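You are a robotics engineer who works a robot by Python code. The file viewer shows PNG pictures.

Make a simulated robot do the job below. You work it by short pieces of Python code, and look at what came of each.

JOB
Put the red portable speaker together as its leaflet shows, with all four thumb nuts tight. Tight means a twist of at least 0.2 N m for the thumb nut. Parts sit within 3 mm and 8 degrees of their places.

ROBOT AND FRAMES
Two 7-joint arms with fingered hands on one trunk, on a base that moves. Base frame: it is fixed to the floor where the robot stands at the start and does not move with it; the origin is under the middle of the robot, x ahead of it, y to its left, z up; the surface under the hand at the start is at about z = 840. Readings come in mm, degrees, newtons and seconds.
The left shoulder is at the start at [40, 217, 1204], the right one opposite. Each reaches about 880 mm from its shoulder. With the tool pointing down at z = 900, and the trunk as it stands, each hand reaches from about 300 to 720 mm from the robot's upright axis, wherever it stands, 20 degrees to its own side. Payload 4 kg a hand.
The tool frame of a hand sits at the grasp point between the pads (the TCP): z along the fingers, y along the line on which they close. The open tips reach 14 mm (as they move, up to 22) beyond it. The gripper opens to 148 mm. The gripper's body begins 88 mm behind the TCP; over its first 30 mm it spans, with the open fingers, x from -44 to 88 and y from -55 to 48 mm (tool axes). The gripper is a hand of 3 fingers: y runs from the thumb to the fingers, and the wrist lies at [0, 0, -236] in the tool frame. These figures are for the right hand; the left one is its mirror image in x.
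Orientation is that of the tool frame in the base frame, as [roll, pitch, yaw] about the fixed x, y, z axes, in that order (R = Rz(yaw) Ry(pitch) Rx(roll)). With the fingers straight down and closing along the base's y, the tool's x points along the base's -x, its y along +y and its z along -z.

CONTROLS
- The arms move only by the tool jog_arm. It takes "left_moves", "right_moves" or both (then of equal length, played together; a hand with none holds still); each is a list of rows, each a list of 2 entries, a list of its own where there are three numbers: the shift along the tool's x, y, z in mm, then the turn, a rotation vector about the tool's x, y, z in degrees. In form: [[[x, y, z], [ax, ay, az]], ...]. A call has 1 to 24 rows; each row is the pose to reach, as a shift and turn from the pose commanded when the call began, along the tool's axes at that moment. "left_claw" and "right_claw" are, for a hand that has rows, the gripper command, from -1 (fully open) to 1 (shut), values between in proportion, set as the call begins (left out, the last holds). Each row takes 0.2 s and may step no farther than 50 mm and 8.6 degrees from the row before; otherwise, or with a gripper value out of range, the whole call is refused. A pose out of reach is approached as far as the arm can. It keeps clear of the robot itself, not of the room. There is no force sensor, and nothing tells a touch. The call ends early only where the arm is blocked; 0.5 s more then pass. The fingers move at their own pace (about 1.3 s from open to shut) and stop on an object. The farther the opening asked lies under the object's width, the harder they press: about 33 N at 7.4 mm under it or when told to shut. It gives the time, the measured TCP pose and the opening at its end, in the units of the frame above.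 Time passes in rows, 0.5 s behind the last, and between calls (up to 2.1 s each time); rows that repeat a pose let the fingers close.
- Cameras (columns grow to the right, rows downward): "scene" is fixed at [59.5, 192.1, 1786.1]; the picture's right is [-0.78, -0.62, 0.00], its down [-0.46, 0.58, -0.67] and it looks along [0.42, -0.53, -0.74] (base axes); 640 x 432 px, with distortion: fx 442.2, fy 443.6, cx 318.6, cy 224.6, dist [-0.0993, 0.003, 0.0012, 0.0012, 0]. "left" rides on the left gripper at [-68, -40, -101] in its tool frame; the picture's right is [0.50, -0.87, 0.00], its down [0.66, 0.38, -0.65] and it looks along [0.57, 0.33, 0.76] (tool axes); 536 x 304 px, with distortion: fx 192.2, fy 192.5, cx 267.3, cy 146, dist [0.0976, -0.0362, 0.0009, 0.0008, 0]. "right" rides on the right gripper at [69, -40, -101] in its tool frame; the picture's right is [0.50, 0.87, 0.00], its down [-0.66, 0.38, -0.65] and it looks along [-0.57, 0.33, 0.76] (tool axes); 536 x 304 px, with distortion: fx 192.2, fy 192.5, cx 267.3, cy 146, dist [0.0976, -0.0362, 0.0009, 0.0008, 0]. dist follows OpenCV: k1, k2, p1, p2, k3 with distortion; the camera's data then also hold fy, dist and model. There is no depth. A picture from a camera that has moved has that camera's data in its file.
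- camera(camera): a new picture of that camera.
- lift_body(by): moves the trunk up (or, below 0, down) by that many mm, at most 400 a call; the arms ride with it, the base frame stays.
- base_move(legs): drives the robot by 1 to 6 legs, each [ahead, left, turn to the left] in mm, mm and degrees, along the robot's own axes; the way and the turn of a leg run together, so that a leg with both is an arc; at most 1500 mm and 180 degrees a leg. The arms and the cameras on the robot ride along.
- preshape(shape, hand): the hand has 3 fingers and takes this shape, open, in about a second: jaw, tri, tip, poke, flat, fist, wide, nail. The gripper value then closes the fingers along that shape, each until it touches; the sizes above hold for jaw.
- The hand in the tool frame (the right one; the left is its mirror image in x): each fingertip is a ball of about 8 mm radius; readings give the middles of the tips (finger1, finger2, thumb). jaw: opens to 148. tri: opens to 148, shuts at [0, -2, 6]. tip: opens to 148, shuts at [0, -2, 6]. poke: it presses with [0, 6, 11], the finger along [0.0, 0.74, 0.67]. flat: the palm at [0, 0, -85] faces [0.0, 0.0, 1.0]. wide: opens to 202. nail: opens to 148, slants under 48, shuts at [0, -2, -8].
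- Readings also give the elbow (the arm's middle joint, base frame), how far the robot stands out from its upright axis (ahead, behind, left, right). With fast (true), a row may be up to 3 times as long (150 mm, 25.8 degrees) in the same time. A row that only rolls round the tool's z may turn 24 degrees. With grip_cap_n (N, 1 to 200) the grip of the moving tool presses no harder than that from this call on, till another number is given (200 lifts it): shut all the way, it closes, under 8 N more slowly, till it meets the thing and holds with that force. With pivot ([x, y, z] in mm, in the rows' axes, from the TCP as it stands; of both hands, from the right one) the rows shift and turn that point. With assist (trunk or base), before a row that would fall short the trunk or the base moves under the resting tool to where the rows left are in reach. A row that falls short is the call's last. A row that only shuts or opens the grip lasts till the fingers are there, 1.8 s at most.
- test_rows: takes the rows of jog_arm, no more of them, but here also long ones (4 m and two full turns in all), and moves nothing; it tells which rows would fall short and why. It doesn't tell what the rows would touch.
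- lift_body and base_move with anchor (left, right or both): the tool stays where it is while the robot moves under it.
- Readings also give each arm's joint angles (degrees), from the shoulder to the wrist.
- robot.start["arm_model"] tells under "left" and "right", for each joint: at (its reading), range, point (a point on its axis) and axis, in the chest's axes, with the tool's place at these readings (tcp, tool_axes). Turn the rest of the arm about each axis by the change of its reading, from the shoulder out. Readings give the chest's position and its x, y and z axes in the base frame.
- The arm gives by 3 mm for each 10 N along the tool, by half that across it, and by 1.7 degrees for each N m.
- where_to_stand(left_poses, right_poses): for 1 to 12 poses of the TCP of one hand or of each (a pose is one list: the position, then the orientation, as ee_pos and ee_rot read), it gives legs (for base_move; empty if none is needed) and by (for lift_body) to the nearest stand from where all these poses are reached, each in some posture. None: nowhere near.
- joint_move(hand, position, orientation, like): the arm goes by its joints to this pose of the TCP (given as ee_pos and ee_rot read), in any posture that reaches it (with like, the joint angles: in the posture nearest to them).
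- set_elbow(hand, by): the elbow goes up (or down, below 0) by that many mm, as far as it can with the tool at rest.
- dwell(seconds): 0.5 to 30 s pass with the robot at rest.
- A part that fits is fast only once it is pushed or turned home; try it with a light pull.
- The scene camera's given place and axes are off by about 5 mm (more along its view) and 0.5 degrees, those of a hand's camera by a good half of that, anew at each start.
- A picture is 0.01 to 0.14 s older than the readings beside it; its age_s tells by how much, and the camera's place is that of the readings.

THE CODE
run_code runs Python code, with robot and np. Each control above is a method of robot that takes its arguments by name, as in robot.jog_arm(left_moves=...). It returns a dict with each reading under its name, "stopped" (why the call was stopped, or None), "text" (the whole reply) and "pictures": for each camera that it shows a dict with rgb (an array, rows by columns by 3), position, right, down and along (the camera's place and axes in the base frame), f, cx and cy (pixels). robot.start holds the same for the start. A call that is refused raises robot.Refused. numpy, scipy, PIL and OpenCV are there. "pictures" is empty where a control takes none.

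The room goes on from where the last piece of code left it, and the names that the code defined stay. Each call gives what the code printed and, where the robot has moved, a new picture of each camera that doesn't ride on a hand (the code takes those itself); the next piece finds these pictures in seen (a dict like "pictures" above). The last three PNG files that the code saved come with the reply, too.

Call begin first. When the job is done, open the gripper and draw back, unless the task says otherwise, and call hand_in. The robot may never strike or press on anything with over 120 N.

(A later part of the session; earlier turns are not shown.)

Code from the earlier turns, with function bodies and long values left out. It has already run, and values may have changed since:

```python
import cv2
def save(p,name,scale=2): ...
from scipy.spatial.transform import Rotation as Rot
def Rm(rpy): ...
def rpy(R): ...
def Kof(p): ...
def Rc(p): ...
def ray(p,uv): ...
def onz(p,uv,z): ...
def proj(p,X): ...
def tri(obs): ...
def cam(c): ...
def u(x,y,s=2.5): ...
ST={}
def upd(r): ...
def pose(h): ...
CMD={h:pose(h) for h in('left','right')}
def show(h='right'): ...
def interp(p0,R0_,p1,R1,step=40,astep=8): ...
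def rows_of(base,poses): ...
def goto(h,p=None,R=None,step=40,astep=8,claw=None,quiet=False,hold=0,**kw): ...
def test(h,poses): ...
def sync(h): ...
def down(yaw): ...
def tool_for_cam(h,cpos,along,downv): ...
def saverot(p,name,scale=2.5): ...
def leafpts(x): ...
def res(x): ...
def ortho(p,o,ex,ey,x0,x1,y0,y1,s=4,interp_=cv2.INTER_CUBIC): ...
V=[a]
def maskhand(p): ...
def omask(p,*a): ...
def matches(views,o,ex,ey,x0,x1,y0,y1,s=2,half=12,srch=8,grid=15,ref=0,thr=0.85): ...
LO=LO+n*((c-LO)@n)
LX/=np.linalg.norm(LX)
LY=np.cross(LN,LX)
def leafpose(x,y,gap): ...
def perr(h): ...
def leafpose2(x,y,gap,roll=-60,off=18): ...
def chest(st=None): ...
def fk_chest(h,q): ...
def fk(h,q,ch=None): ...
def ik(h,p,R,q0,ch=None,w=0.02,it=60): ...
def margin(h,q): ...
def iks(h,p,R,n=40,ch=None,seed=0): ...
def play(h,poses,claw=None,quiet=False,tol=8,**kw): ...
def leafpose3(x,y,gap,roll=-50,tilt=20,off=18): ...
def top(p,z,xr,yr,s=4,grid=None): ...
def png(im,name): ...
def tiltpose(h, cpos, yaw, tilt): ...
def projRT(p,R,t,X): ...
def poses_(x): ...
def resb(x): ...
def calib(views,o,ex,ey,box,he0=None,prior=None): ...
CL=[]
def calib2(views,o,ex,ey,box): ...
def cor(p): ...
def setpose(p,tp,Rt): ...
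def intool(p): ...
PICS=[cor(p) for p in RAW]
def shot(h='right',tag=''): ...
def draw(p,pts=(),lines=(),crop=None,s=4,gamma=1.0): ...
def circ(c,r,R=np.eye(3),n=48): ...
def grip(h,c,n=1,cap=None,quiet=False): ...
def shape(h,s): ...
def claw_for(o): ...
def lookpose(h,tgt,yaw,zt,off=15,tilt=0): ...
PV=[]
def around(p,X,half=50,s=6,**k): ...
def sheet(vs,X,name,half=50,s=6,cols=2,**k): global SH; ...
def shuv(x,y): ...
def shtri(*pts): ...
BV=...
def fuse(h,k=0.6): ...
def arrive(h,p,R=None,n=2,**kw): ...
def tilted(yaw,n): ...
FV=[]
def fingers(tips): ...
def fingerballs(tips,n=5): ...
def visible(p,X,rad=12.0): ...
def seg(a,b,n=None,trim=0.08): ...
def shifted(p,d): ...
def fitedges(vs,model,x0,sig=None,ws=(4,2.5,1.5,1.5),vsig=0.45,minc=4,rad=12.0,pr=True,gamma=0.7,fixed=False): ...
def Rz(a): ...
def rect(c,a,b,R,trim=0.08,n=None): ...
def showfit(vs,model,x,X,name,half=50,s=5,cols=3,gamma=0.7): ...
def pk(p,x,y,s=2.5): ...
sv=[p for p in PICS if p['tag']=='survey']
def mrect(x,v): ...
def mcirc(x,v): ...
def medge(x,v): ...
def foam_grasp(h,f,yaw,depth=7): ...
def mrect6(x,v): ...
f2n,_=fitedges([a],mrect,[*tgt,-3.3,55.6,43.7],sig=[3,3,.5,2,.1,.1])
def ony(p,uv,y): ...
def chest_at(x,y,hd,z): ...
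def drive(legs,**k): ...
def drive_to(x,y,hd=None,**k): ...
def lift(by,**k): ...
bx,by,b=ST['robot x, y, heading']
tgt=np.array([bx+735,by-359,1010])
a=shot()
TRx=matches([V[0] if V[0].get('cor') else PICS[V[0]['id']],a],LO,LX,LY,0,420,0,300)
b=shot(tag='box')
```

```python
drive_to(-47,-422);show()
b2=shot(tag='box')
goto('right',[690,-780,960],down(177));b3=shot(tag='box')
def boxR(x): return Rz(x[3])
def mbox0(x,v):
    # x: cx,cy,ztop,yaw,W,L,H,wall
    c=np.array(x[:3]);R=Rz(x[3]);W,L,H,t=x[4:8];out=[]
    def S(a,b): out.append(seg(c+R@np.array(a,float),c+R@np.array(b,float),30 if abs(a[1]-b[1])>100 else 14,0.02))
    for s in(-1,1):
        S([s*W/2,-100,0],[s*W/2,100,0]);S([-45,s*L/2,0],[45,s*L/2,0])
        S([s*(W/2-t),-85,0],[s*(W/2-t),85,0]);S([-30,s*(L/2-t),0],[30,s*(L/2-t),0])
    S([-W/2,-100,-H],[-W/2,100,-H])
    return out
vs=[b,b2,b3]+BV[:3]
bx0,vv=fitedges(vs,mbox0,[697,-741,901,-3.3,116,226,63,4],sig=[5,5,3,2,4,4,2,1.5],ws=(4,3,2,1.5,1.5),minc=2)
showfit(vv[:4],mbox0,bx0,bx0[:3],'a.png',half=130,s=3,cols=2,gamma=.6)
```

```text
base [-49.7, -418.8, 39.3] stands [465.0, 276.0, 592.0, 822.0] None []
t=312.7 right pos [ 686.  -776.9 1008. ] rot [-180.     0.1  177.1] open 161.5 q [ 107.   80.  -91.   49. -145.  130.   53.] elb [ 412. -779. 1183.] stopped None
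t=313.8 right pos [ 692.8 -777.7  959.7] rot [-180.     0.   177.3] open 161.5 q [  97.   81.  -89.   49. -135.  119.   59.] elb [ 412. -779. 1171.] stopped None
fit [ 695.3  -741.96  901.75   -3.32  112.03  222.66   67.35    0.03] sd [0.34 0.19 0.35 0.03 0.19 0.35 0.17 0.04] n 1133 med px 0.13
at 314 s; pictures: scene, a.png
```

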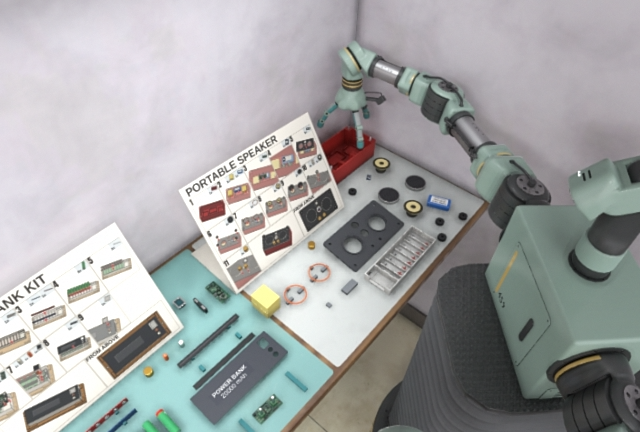

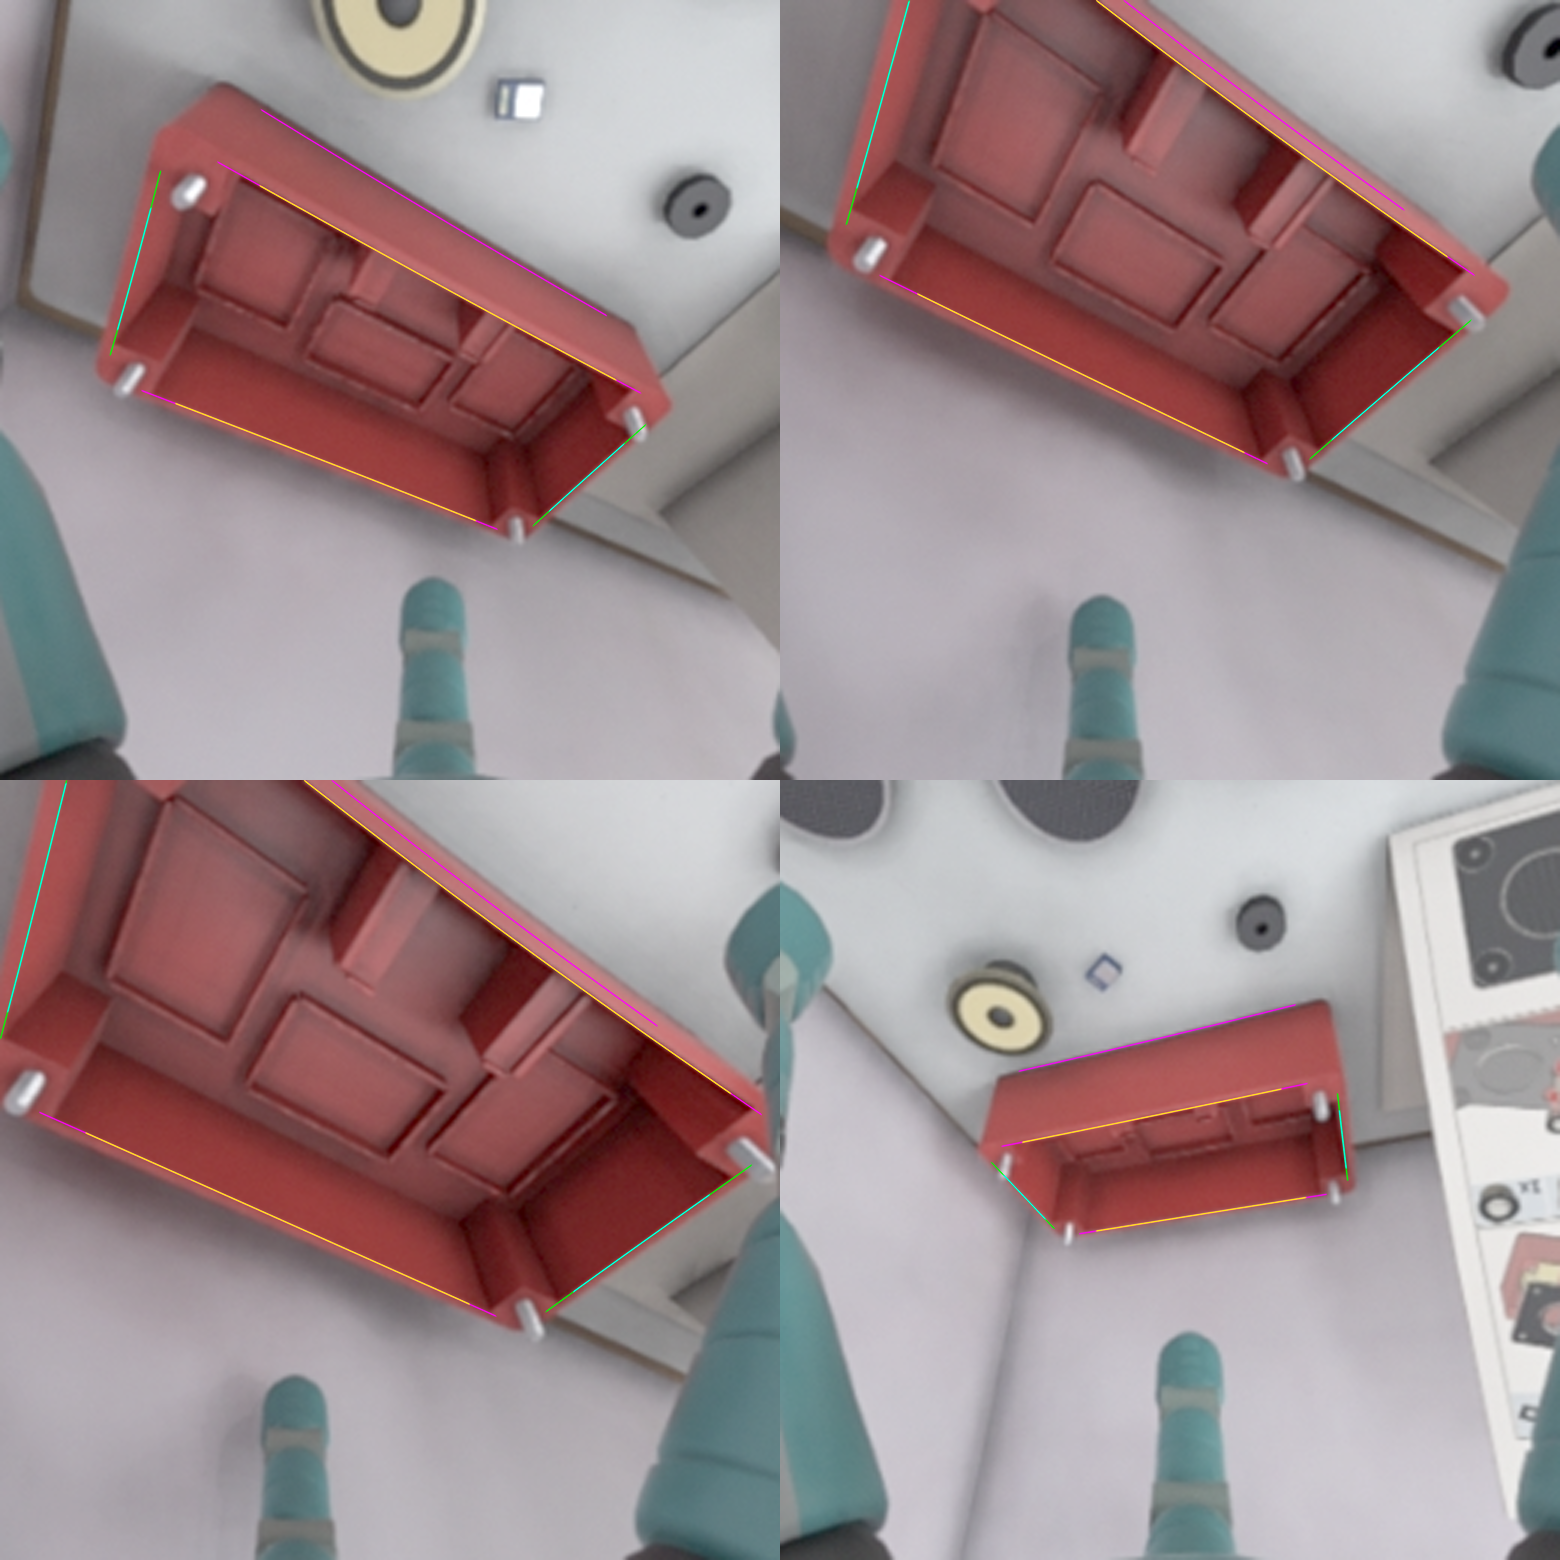

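```python
R=down(176.7);c=np.array([695.8,-742,902.]);p=c+Rz(-3.3)@np.array([0,-46,0]);print(p)
a=arrive('right',[p[0],p[1],935],R,n=1)
a0=arrive('right',[p[0],p[1],889],R,n=1,step=12)
S=shot('scene')
png(draw(a0,s=2.5,gamma=.7),'a.png');png(draw(S,crop=(290,30,450,200),s=5),'b.png')
```

```text
[ 693.2 -787.9  902. ]
arrive right [ 693.2 -788.3  933.8] err [ 0.  -0.4 -1.2] [0.  0.1 0. ] q [  92.   81.  -88.   47. -129.  113.   61.]
arrive right [ 693.1 -788.1  888.8] err [-0.  -0.2 -0.2] [0.  0.1 0. ] q [  82.   81.  -88.   46. -120.  103.   65.]
at 317 s; pictures: scene, a.png, b.png
```

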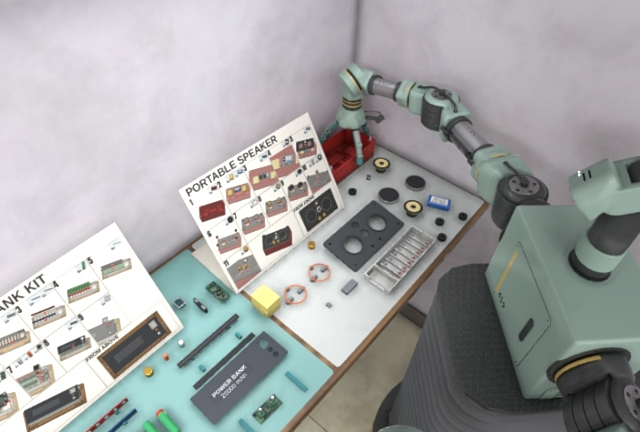

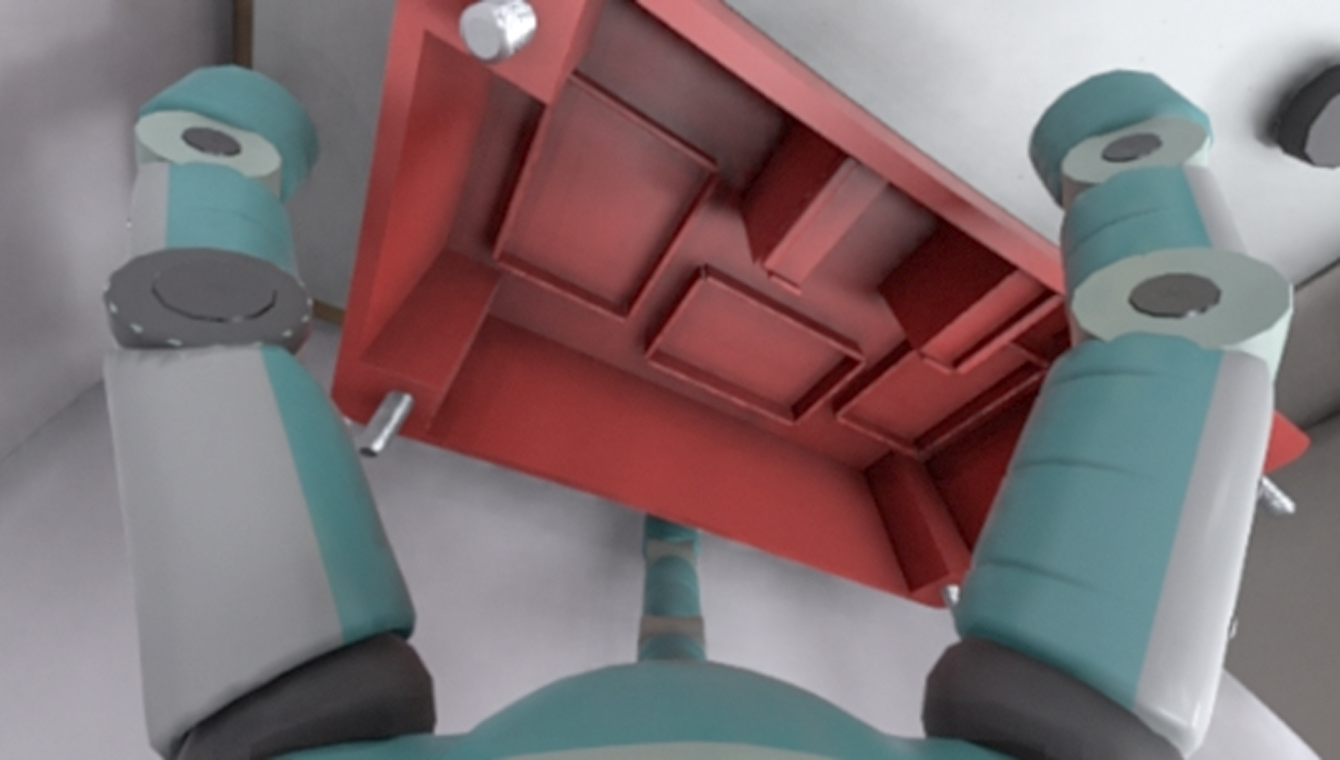

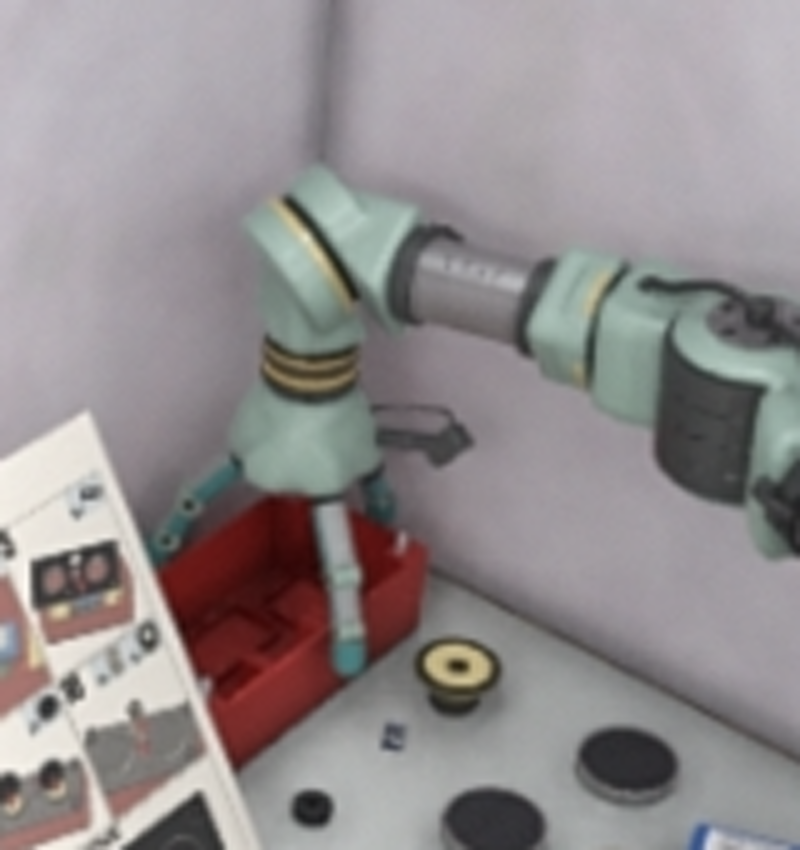

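```python
grip('right',1,n=6,cap=7);grip('right',1,n=3,cap=22);a1=shot(tag='boxheld')
p=CMD['right'][0].copy()
goto('right',p+[0,0,12],step=4);a2=shot(tag='boxheld');print(a2['tp']-a1['tp'],ST['right_fingertips'])
png(np.vstack([draw(v,s=2,gamma=.7) for v in(a1,a2)]),'a.png')
```

```text
right wide claw 1 open 139.5 [[67.0, 38.1, 7.7], [-66.1, 37.2, 7.3], [0.4, -74.1, 6.8]]
right wide claw 1 open 136.2 [[65.5, 35.1, 6.2], [-64.6, 34.9, 7.1], [-0.3, -71.7, 7.4]]
t=321.9 right pos [ 692.7 -788.5  900.9] rot [-179.7    0.   176.8] open 134.4 q [  85.   81.  -87.   47. -122.  106.   65.] elb [ 409. -782. 1151.] stopped None
[-0.4  0.5  9.8] [[65.5, 35.1, 6.2], [-64.7, 33.9, 7.3], [-0.1, -70.1, 7.0]]
at 322 s; pictures: scene, a.png
```

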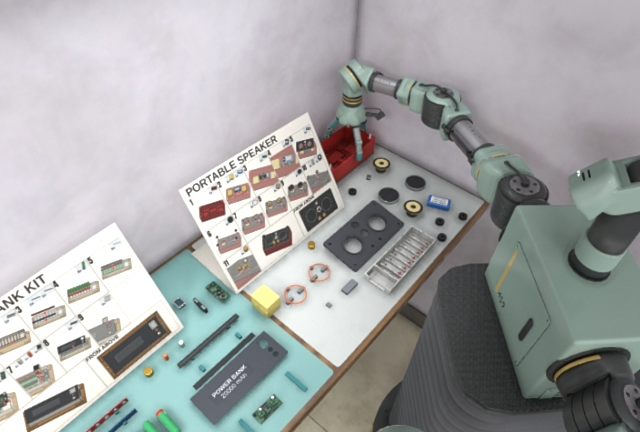

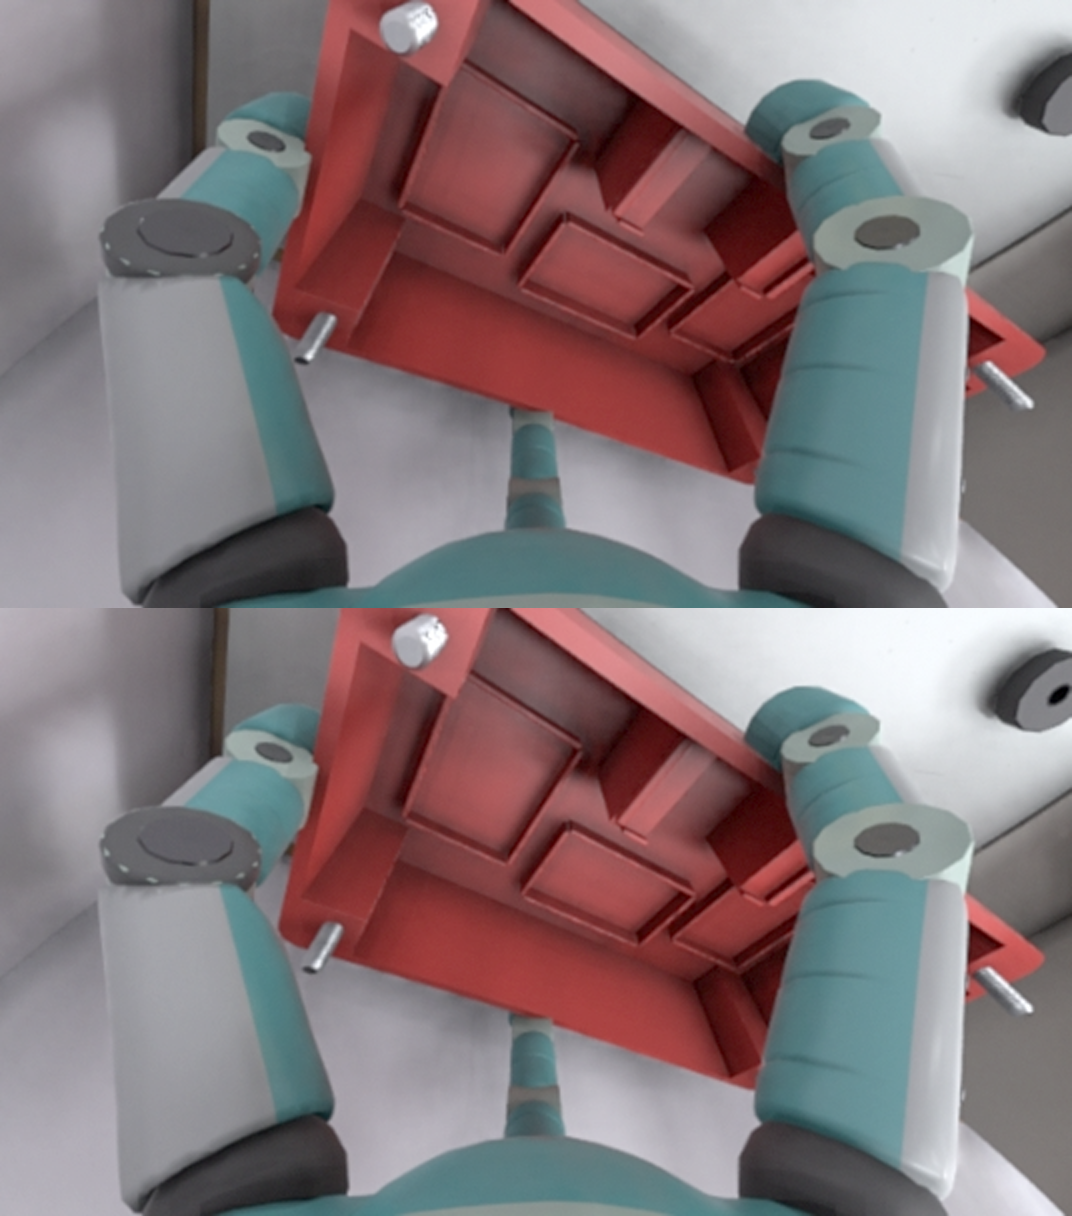

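```python
def dwell(s): upd(robot.dwell(seconds=s))
def imshift(a,b,box):
    x0,y0,x1,y1=box
    A=cv2.cvtColor(np.asarray(a['rgb']).astype(np.uint8),cv2.COLOR_RGB2GRAY).astype(np.float32);B=cv2.cvtColor(np.asarray(b['rgb']).astype(np.uint8),cv2.COLOR_RGB2GRAY).astype(np.float32)
    m=min(12,x0,y0);C=cv2.matchTemplate(B[y0-m:y1+m,x0-m:x1+m],A[y0:y1,x0:x1],cv2.TM_CCOEFF_NORMED)
    j,k=np.unravel_index(C.argmax(),C.shape);j=np.clip(j,1,C.shape[0]-2);k=np.clip(k,1,C.shape[1]-2)
    dy=(C[j-1,k]-C[j+1,k])/(2*(C[j-1,k]-2*C[j,k]+C[j+1,k]));dx=(C[j,k-1]-C[j,k+1])/(2*(C[j,k-1]-2*C[j,k]+C[j,k+1]))
    return np.round([k-m+dx,j-m+dy,C[j,k]],2).tolist()
for i in range(3):
    dwell(2);a3=shot();print(ST['right_opening'],ST['right_fingertips'],imshift(a2,a3,(190,12,232,40)),imshift(a2,a3,(270,110,340,165)))
```

```text
134.3 [[65.5, 35.1, 6.2], [-64.9, 34.4, 7.1], [-0.1, -70.1, 7.0]] [1.77, 1.56, 0.97] [0.46, 0.2, 0.97]
134.4 [[65.0, 36.3, 6.8], [-63.7, 35.6, 7.3], [0.2, -69.2, 8.4]] [3.15, 2.02, 0.97] [1.42, 0.51, 0.97]
134.9 [[65.2, 37.0, 6.5], [-65.0, 36.0, 7.4], [0.2, -69.2, 8.4]] [4.35, 2.6, 0.97] [1.62, 0.85, 0.98]
at 328 s; pictures: scene
```

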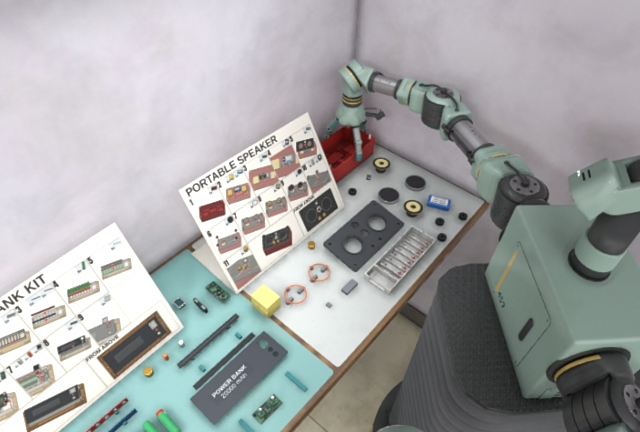

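```python
grip('right',-0.18,n=2,cap=22);a4=shot()
goto('right',p+[0,0,75],step=12);a5=shot();print(imshift(a4,a5,(190,12,232,40)),imshift(a4,a5,(270,110,340,165)),ST['right_fingertips'])
dwell(2);a6=shot();print(imshift(a4,a6,(190,12,232,40)),imshift(a4,a6,(270,110,340,165)),ST['right_fingertips'])
png(np.vstack([draw(v,s=2,gamma=.7) for v in(a4,a6)]),'a.png')
```

```text
right wide claw -0.18 open 135.0 [[65.2, 37.0, 6.5], [-64.2, 35.7, 7.3], [0.2, -69.2, 8.4]]
t=330.0 right pos [ 691.1 -788.8  964. ] rot [179.9   0.  176.7] open 135.3 q [  96.   81.  -87.   47. -136.  120.   57.] elb [ 410. -782. 1169.] stopped None
[0.13, 0.04, 0.99] [0.1, -0.01, 0.99] [[65.2, 37.0, 6.5], [-64.2, 35.7, 7.3], [0.2, -69.2, 8.4]]
[0.36, 0.69, 0.98] [0.01, 0.07, 0.99] [[65.2, 37.0, 6.5], [-64.7, 37.4, 7.6], [0.2, -69.2, 8.4]]
at 332 s; pictures: scene, a.png
```

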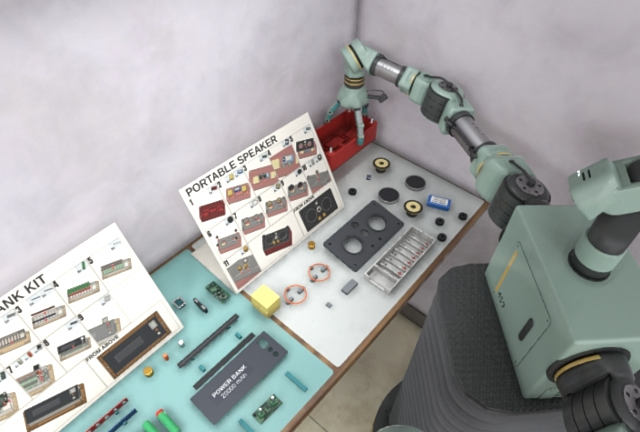

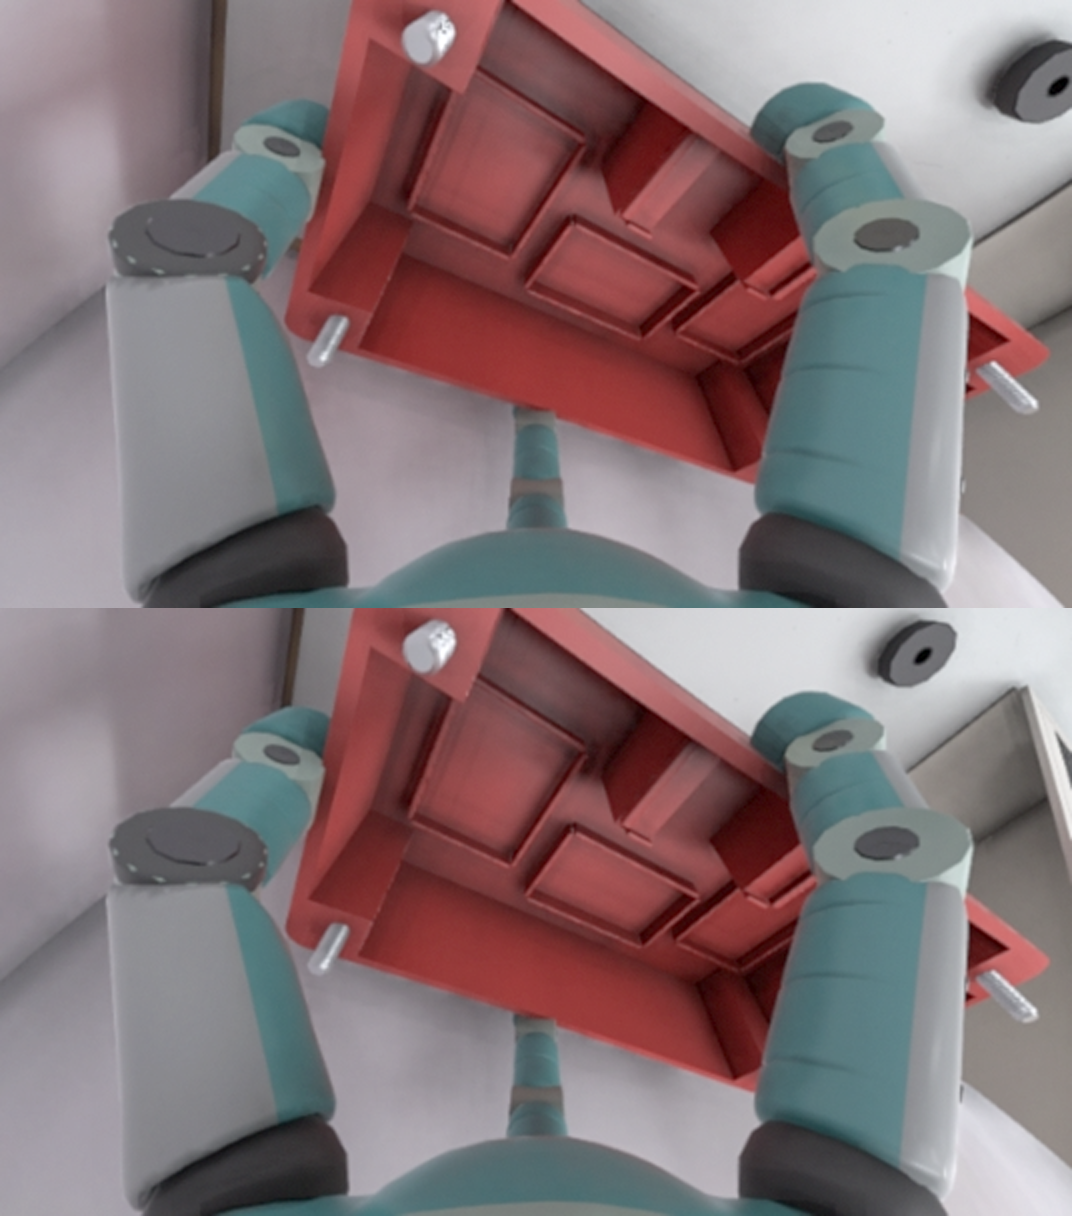

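```python
drive_to(-340,-405);a7=shot();print(imshift(a4,a7,(190,12,232,40)),imshift(a4,a7,(270,110,340,165)));show()
drive_to(-340,100);drive_to(-400,100);a8=shot();print(imshift(a4,a8,(190,12,232,40)),imshift(a4,a8,(270,110,340,165)));show()
png(draw(a8,s=2.5,gamma=.7),'a.png')
```

```text
base [-339.5, -403.8, 39.3] stands [468.0, 276.0, 590.0, 823.0] None []
[0.67, 0.92, 0.94] [-0.06, 0.2, 0.97]
t=334.8 right pos [ 403.8 -773.7  962.4] rot [179.9  -0.1 176.8] open 135.1 q [  97.   81.  -87.   47. -136.  120.   57.] elb [ 120. -767. 1171.] stopped None
base [-340.0, 105.6, 38.9] stands [465.0, 276.0, 588.0, 823.0] None []
base [-399.0, 101.5, 38.8] stands [467.0, 276.0, 590.0, 823.0] None []
[0.17, 1.62, 0.79] [0.11, 0.17, 0.93]
t=340.2 right pos [ 338.5 -276.5  966.3] rot [179.8  -0.2 176.4] open 135.1 q [  97.   81.  -87.   46. -136.  120.   57.] elb [  58. -266. 1171.] stopped None
at 340 s; pictures: scene, a.png
```

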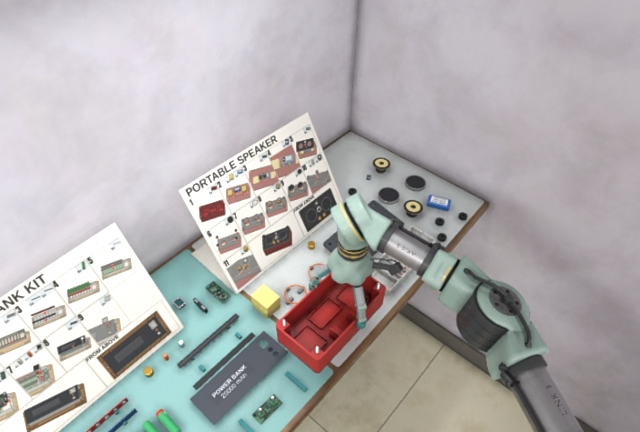

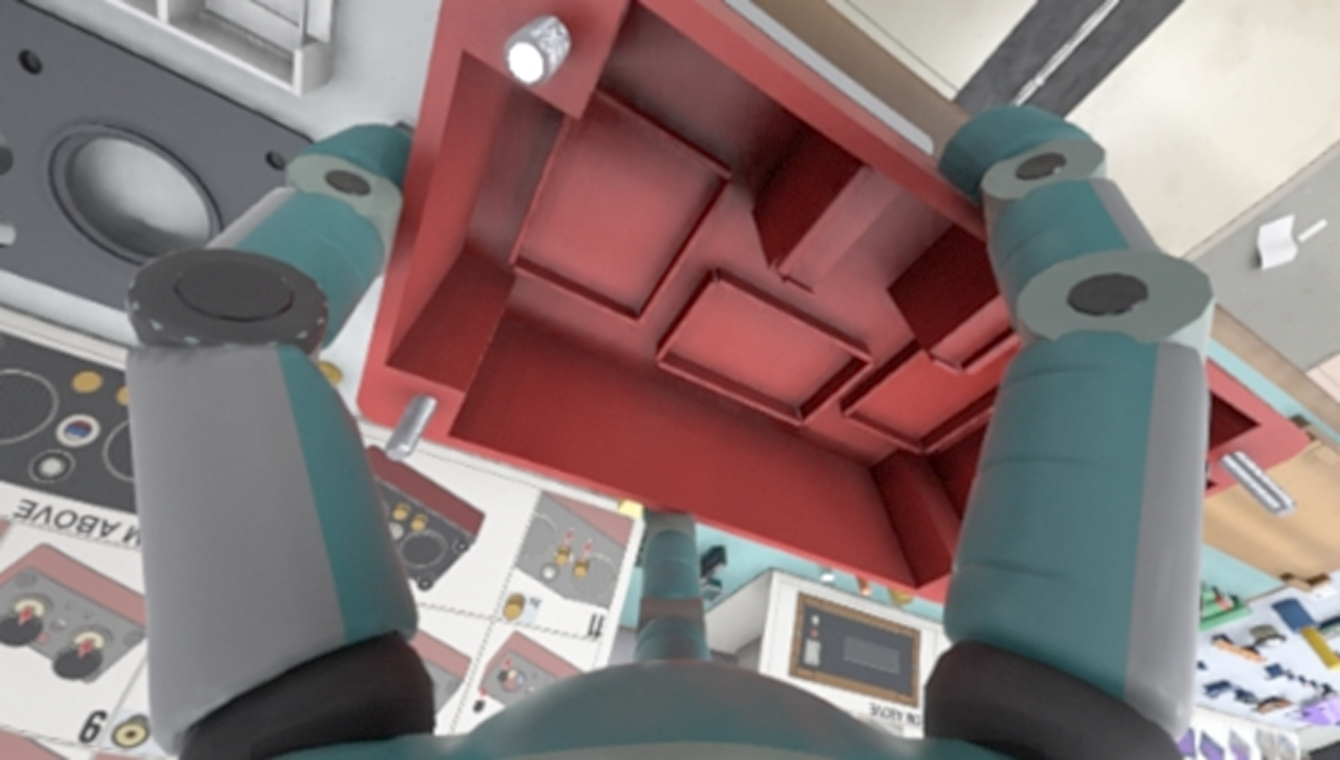

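```python
A0=[p for p in PICS if p['h']=='right' and abs(p['tp'][2]-888.8)<0.15 and abs(p['tp'][0]-693.1)<0.2 and p['opening']>155][-1]
sheet(vv[:4],bx0[:3],'tmp.jpg',half=130,s=3,cols=2)
def tobox(X,x=bx0): return (np.array(X)-x[:3])@Rz(x[3])
FB={'fR br':[(493,259),(108,972),(933,170),(196,287)],'fR bl':[(628,316),(224,1042),(1037,224),(288,327)],'fR fl':[(719,172),(307,893),(1103,93)],'fR fr':[(575,75),(172,798),(990,13)],
'b br':[(646,356),(246,1085),(1054,265),(303,359)],'b bl':[(797,424),(388,1160),(1178,329),(419,409)],'b fl':[(865,357),(447,1090),(1222,262)],'b fr':[(704,264),(300,994),(1096,182)],
'fL br':[(835,414),(428,1150),(1211,319)],'fL bl':[(919,457),(507,1195),(1282,362)],'fL fl':[(1042,368),(617,1098),(1370,272)],
'pR1':[(760,265),(335,965),(1125,148)],'pR2':[(800,291),(370,993),(1153,170)],'pL1':[(918,351),(482,1052),(1250,232)],'pL2':[(960,373),(515,1077),(1275,248)],'pL base':[(880,290),(465,1025),(1238,207)],'pR base':[(741,203),(331,938),(1122,130)],
'studBR':[(372,449),(16,1104),(862,262),(123,389)],'studFR':[(485,33),(182,199)],'post BR':[(444,388),(72,1069),(890,240)],'post BR floor':[(502,273),(112,1010),(937,200)],'floor BL':[(864,468),(460,1218),(1243,386)]}
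for k,v in FB.items():
    X,e=tri([pk(A0,*v[0])]+[shuv(*q) for q in v[1:]]);print(k,tobox(X),e)
```

```text
fR br [ 28.4 -95.5 -50.9] [0.8, 2.0, 1.3, 0.2]
fR bl [ 27.9 -49.1 -52.1] [1.4, 1.5, 0.5, 0.4]
fR fl [-30.3 -49.  -48.3] [0.4, 0.6, 0.4]
fR fr [-31.3 -93.6 -44.7] [3.9, 1.6, 0.9]
b br [ 39.2 -34.9 -49.2] [0.8, 0.6, 0.9, 0.6]
b bl [ 36.4  33.7 -45.6] [0.5, 0.9, 0.4, 0.3]
b fl [ -2.   32.2 -45.8] [1.3, 1.0, 0.6]
b fr [  1.4 -32.9 -61.6] [0.7, 0.1, 0.4]
fL br [ 25.2  45.7 -47.8] [0.6, 0.3, 0.6]
fL bl [ 25.5  90.8 -45.2] [0.4, 0.4, 0.6]
fL fl [-29.4  96.7 -52.1] [1.5, 0.5, 0.5]
pR1 [-25.4 -37.  -15.2] [0.8, 0.9, 0.3]
pR2 [-24.5 -24.3 -14.5] [1.1, 1.1, 0.3]
pL1 [-23.9  22.2 -21.8] [0.9, 1.4, 0.8]
pL2 [-24.9  33.9 -16.8] [0.6, 0.1, 0.3]
pL base [-20.8  28.7 -62.8] [0.2, 0.5, 0.3]
pR base [-20.3 -32.7 -66.6] [1.5, 0.9, 0.5]
studBR [ 44.4 -99.9  15.9] [2.1, 0.3, 0.8, 0.6]
studFR [ -44.8 -100.1   13.6] [1.0, 0.3]
post BR [ 41.5 -93.5  -4.9] [3.5, 2.4, 3.7]
post BR floor [ 54.1 -92.6 -82.2] [0.1, 0.4, 0.4]
floor BL [ 52.6  90.8 -56.7] [0.1, 0.4, 0.4]
at 340 s; pictures: none, as the robot has not moved
```

```python
def RE(a): return Rot.from_euler('xyz',a,degrees=True).as_matrix()
def rimcurves(Wi=112,Li=222.7,Wo=119,Lo=229.5):
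    out=[]
    for s in(-1,1):
        out+=[seg([s*Wi/2,-85,0],[s*Wi/2,85,0],40,0.02),seg([-30,s*Li/2,0],[30,s*Li/2,0],14,0.02)]
    out+=[seg([Wo/2,-100,0],[Wo/2,100,0],40,0.02),seg([-45,-Lo/2,0],[45,-Lo/2,0],20,0.02)]
    for sx in(-1,1):
        for sy in(-1,1): out.append(circ([45*sx,100*sy,15],2.6,n=12))
    return out
def posed(curves,c,R): return [np.array(c)+k@R.T for k in curves]
def mheld(x,v): return posed(rimcurves(*x[6:10]),x[:3],RE(x[3:6]))
# first calibrate dims on the static view A0, then the held pose
xs,vv2=fitedges([A0,b3,b2,b],mheld,[695.8,-742,902,0,0,-3.3,112,222.7,119,229.5],sig=[3,3,1,.1,.1,1,2,2,2,2],ws=(3,2,1.5,1.5),minc=2)
a8=shot();c0=a8['tp']+Rz(-3.6)@np.array([0,51.5,13])
xh,_=fitedges([a8],mheld,[*c0,0,0,-3.6,*xs[6:]],sig=[3,3,3,3,3,2,.01,.01,.01,.01],ws=(5,3,2,1.5,1.5),minc=2)
png(np.vstack([draw(vv2[0],lines=mheld(xs,0),s=2.3,gamma=.7),draw(a8,lines=mheld(xh,0),s=2.3,gamma=.7)]),'a.png');print(xh[:3]-a8['tp'],rpy(a8['tR']))
```

```text
fit [ 694.85 -742.03  902.47   -0.04    0.18   -3.27  111.34  220.86  119.92  228.88] sd [0.23 0.23 0.24 0.04 0.06 0.03 0.1  0.13 0.16 0.13] n 734 med px 0.13
fit [ 340.21 -224.25  980.6     0.7     0.64   -3.48  111.34  220.86  119.92  228.88] sd [0.07 0.05 0.16 0.06 0.13 0.06 0.01 0.01 0.01 0.01] n 138 med px 0.30
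[ 1.9 51.7 14.4] [179.8  -0.1 176.4]
at 340 s; pictures: a.png
```

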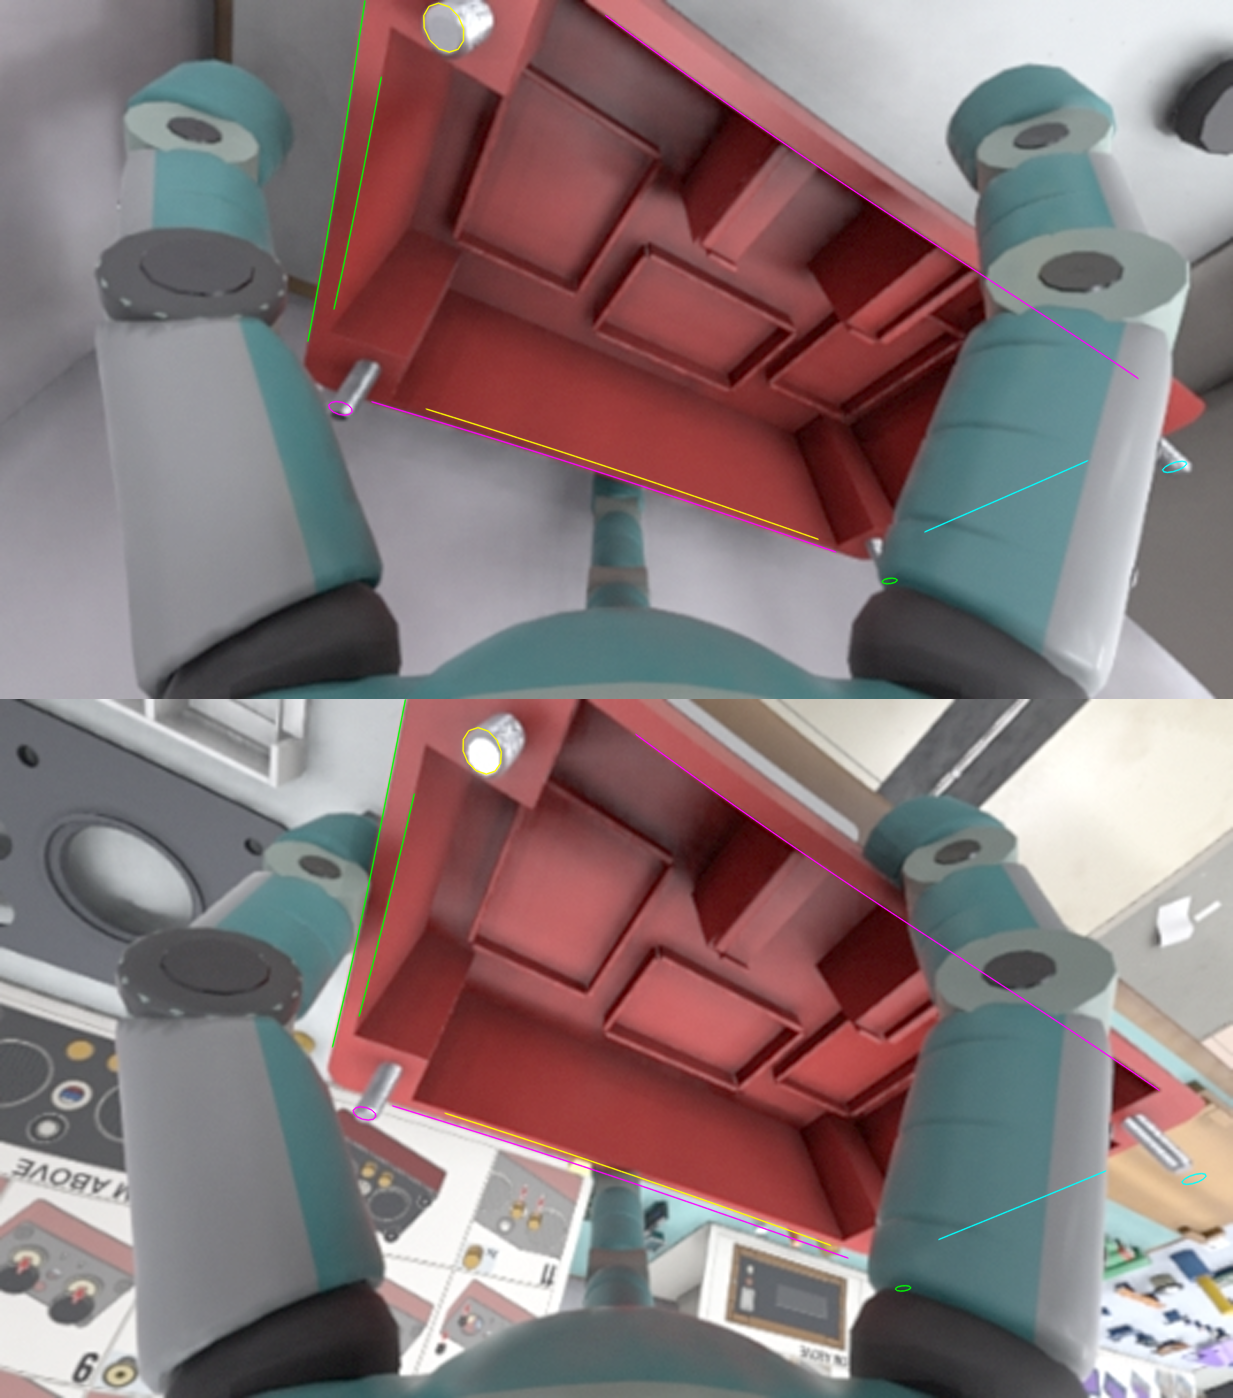

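```python
R=down(176.7)
arrive('right',[322.6,-269.6,935],R,n=1,step=15)
a=arrive('right',[322.6,-269.6,906],R,n=1,step=10)
S=shot('scene');png(draw(S,crop=(250,250,420,400),s=6),'a.png');png(draw(a,s=2.5,gamma=.7),'b.png')
```

```text
arrive right [ 322.8 -269.8  933.6] err [ 0.2 -0.2 -1.4] [ 0.1  0.2 -0.2] q [  90.   85.  -87.   56. -128.  113.   66.]
arrive right [ 323.1 -269.1  905.2] err [ 0.5  0.5 -0.8] [ 0.1 -0.   0.2] q [  84.   86.  -87.   57. -122.  105.   70.]
at 345 s; pictures: scene, a.png, b.png
```

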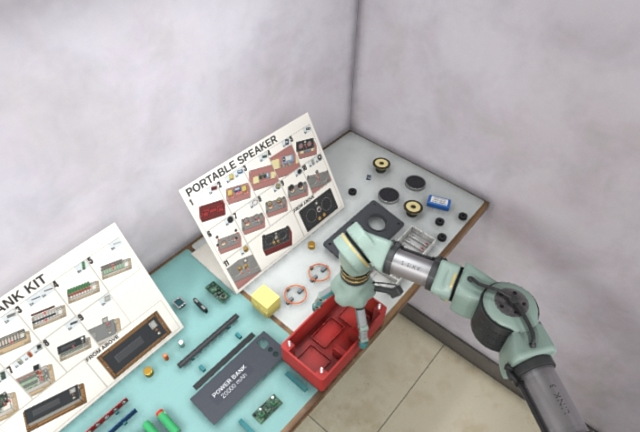

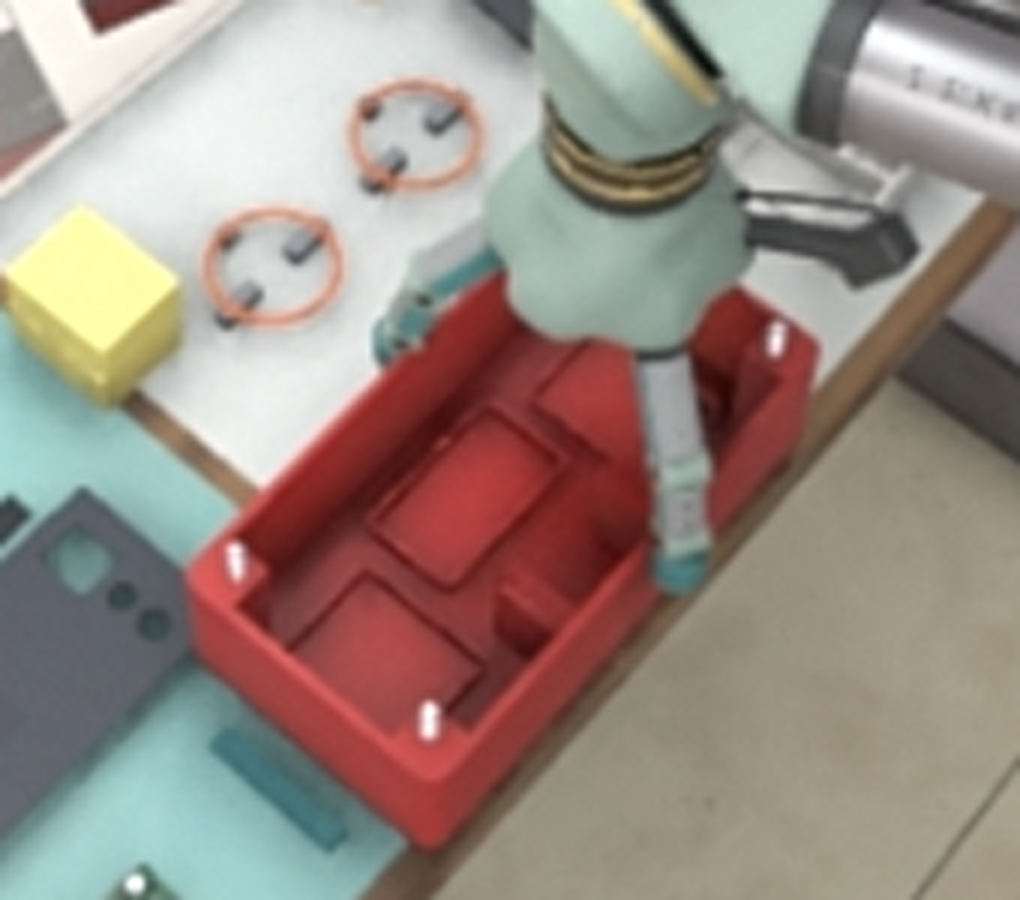

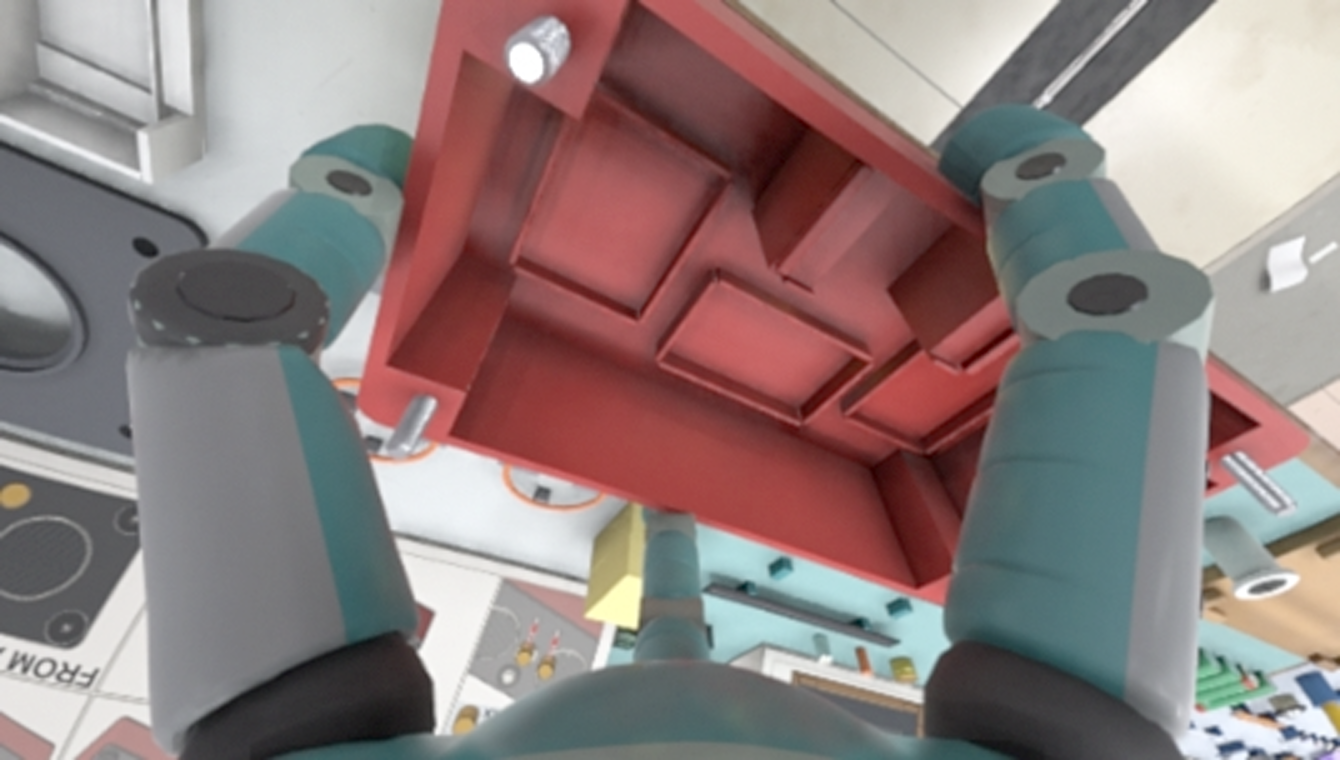

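```python
def mlid(x,v):
    R=Rz(x[3]);c=np.array(x[:3]);return [seg(c+R@[0,5,0],c+R@[0,150,0],40),seg(c+R@[5,0,0],c+R@[75,0,0],25)]
xl,v_=fitedges([sv[3],sv[2],CL[7],FV[1]]+PV[:2],mlid,[393,-131,841,-3.3],sig=[5,5,3,2],ws=(4,3,2,1.5))
print('lid u',xl[0]-(265.6+0.0578*(xl[1]+200)))
showfit(v_,mlid,xl,xl[:3],'a.png',half=50,s=4)
```

```text
fit [ 390.91 -130.65  847.86   -3.16] sd [0.22 0.29 0.45 0.07] n 250 med px 0.07
lid u 121.30594380753195
at 345 s; pictures: a.png
```

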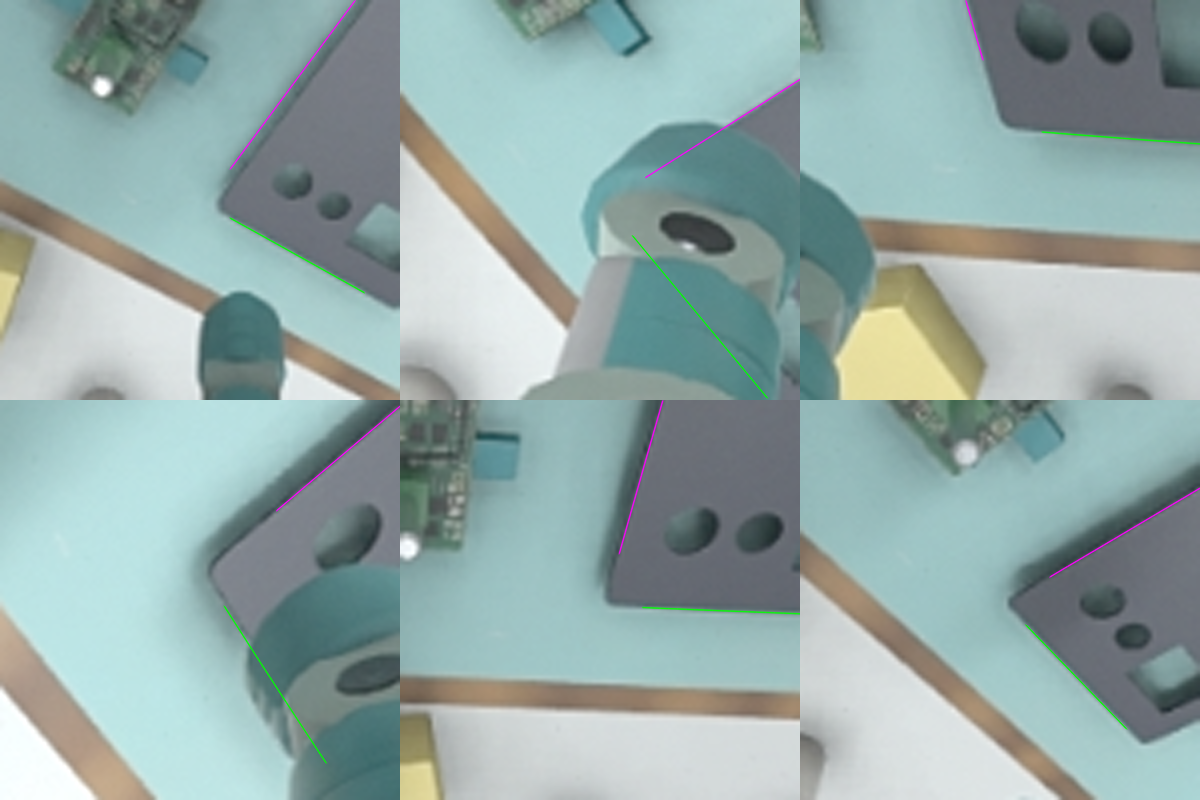

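```python
R=down(177.7);p=np.array([324.1,-218,0])+Rz(-2.3)@np.array([0,-51.7,0])
arrive('right',[p[0],p[1],903],R,n=1,step=10)
ref=shot()
for z in [897,893,890,888,886.5]:
    goto('right',[p[0],p[1],z],step=3,quiet=True);a=shot();print(z,a['tp'],imshift(ref,a,(190,12,232,40)),imshift(ref,a,(270,110,340,165)),imshift(ref,a,(484,170,522,210)),imshift(ref,a,(20,20,90,80)))
```

```text
arrive right [ 321.8 -268.9  903.1] err [-0.2  0.8  0.1] [-0.   0.1  0.2] q [  84.   86.  -87.   57. -122.  105.   69.]
897 [ 322.  -269.1  897.9] [0.09, 0.09, 1.0] [0.01, 0.01, 1.0] [0.06, 0.1, 0.93] [-5.63, 1.95, 0.97]
893 [ 321.9 -269.5  893.9] [0.11, 0.03, 1.0] [0.05, 0.01, 1.0] [0.08, 0.01, 0.81] [-10.94, 4.16, 0.94]
890 [ 321.8 -268.6  890.8] [0.18, -0.19, 0.99] [0.22, 0.19, 0.99] [0.78, 0.94, 0.79] [-15.8, 7.01, 0.74]
888 [ 321.8 -269.1  890.7] [0.19, 0.12, 0.99] [0.14, 0.22, 0.99] [0.14, 0.07, 0.8] [-14.77, 7.81, 0.68]
886.5 [ 321.7 -269.1  890.7] [0.16, 0.21, 0.99] [0.14, 0.28, 0.99] [1.0, 0.82, 0.8] [-15.14, 7.94, 0.68]
at 351 s; pictures: scene
```

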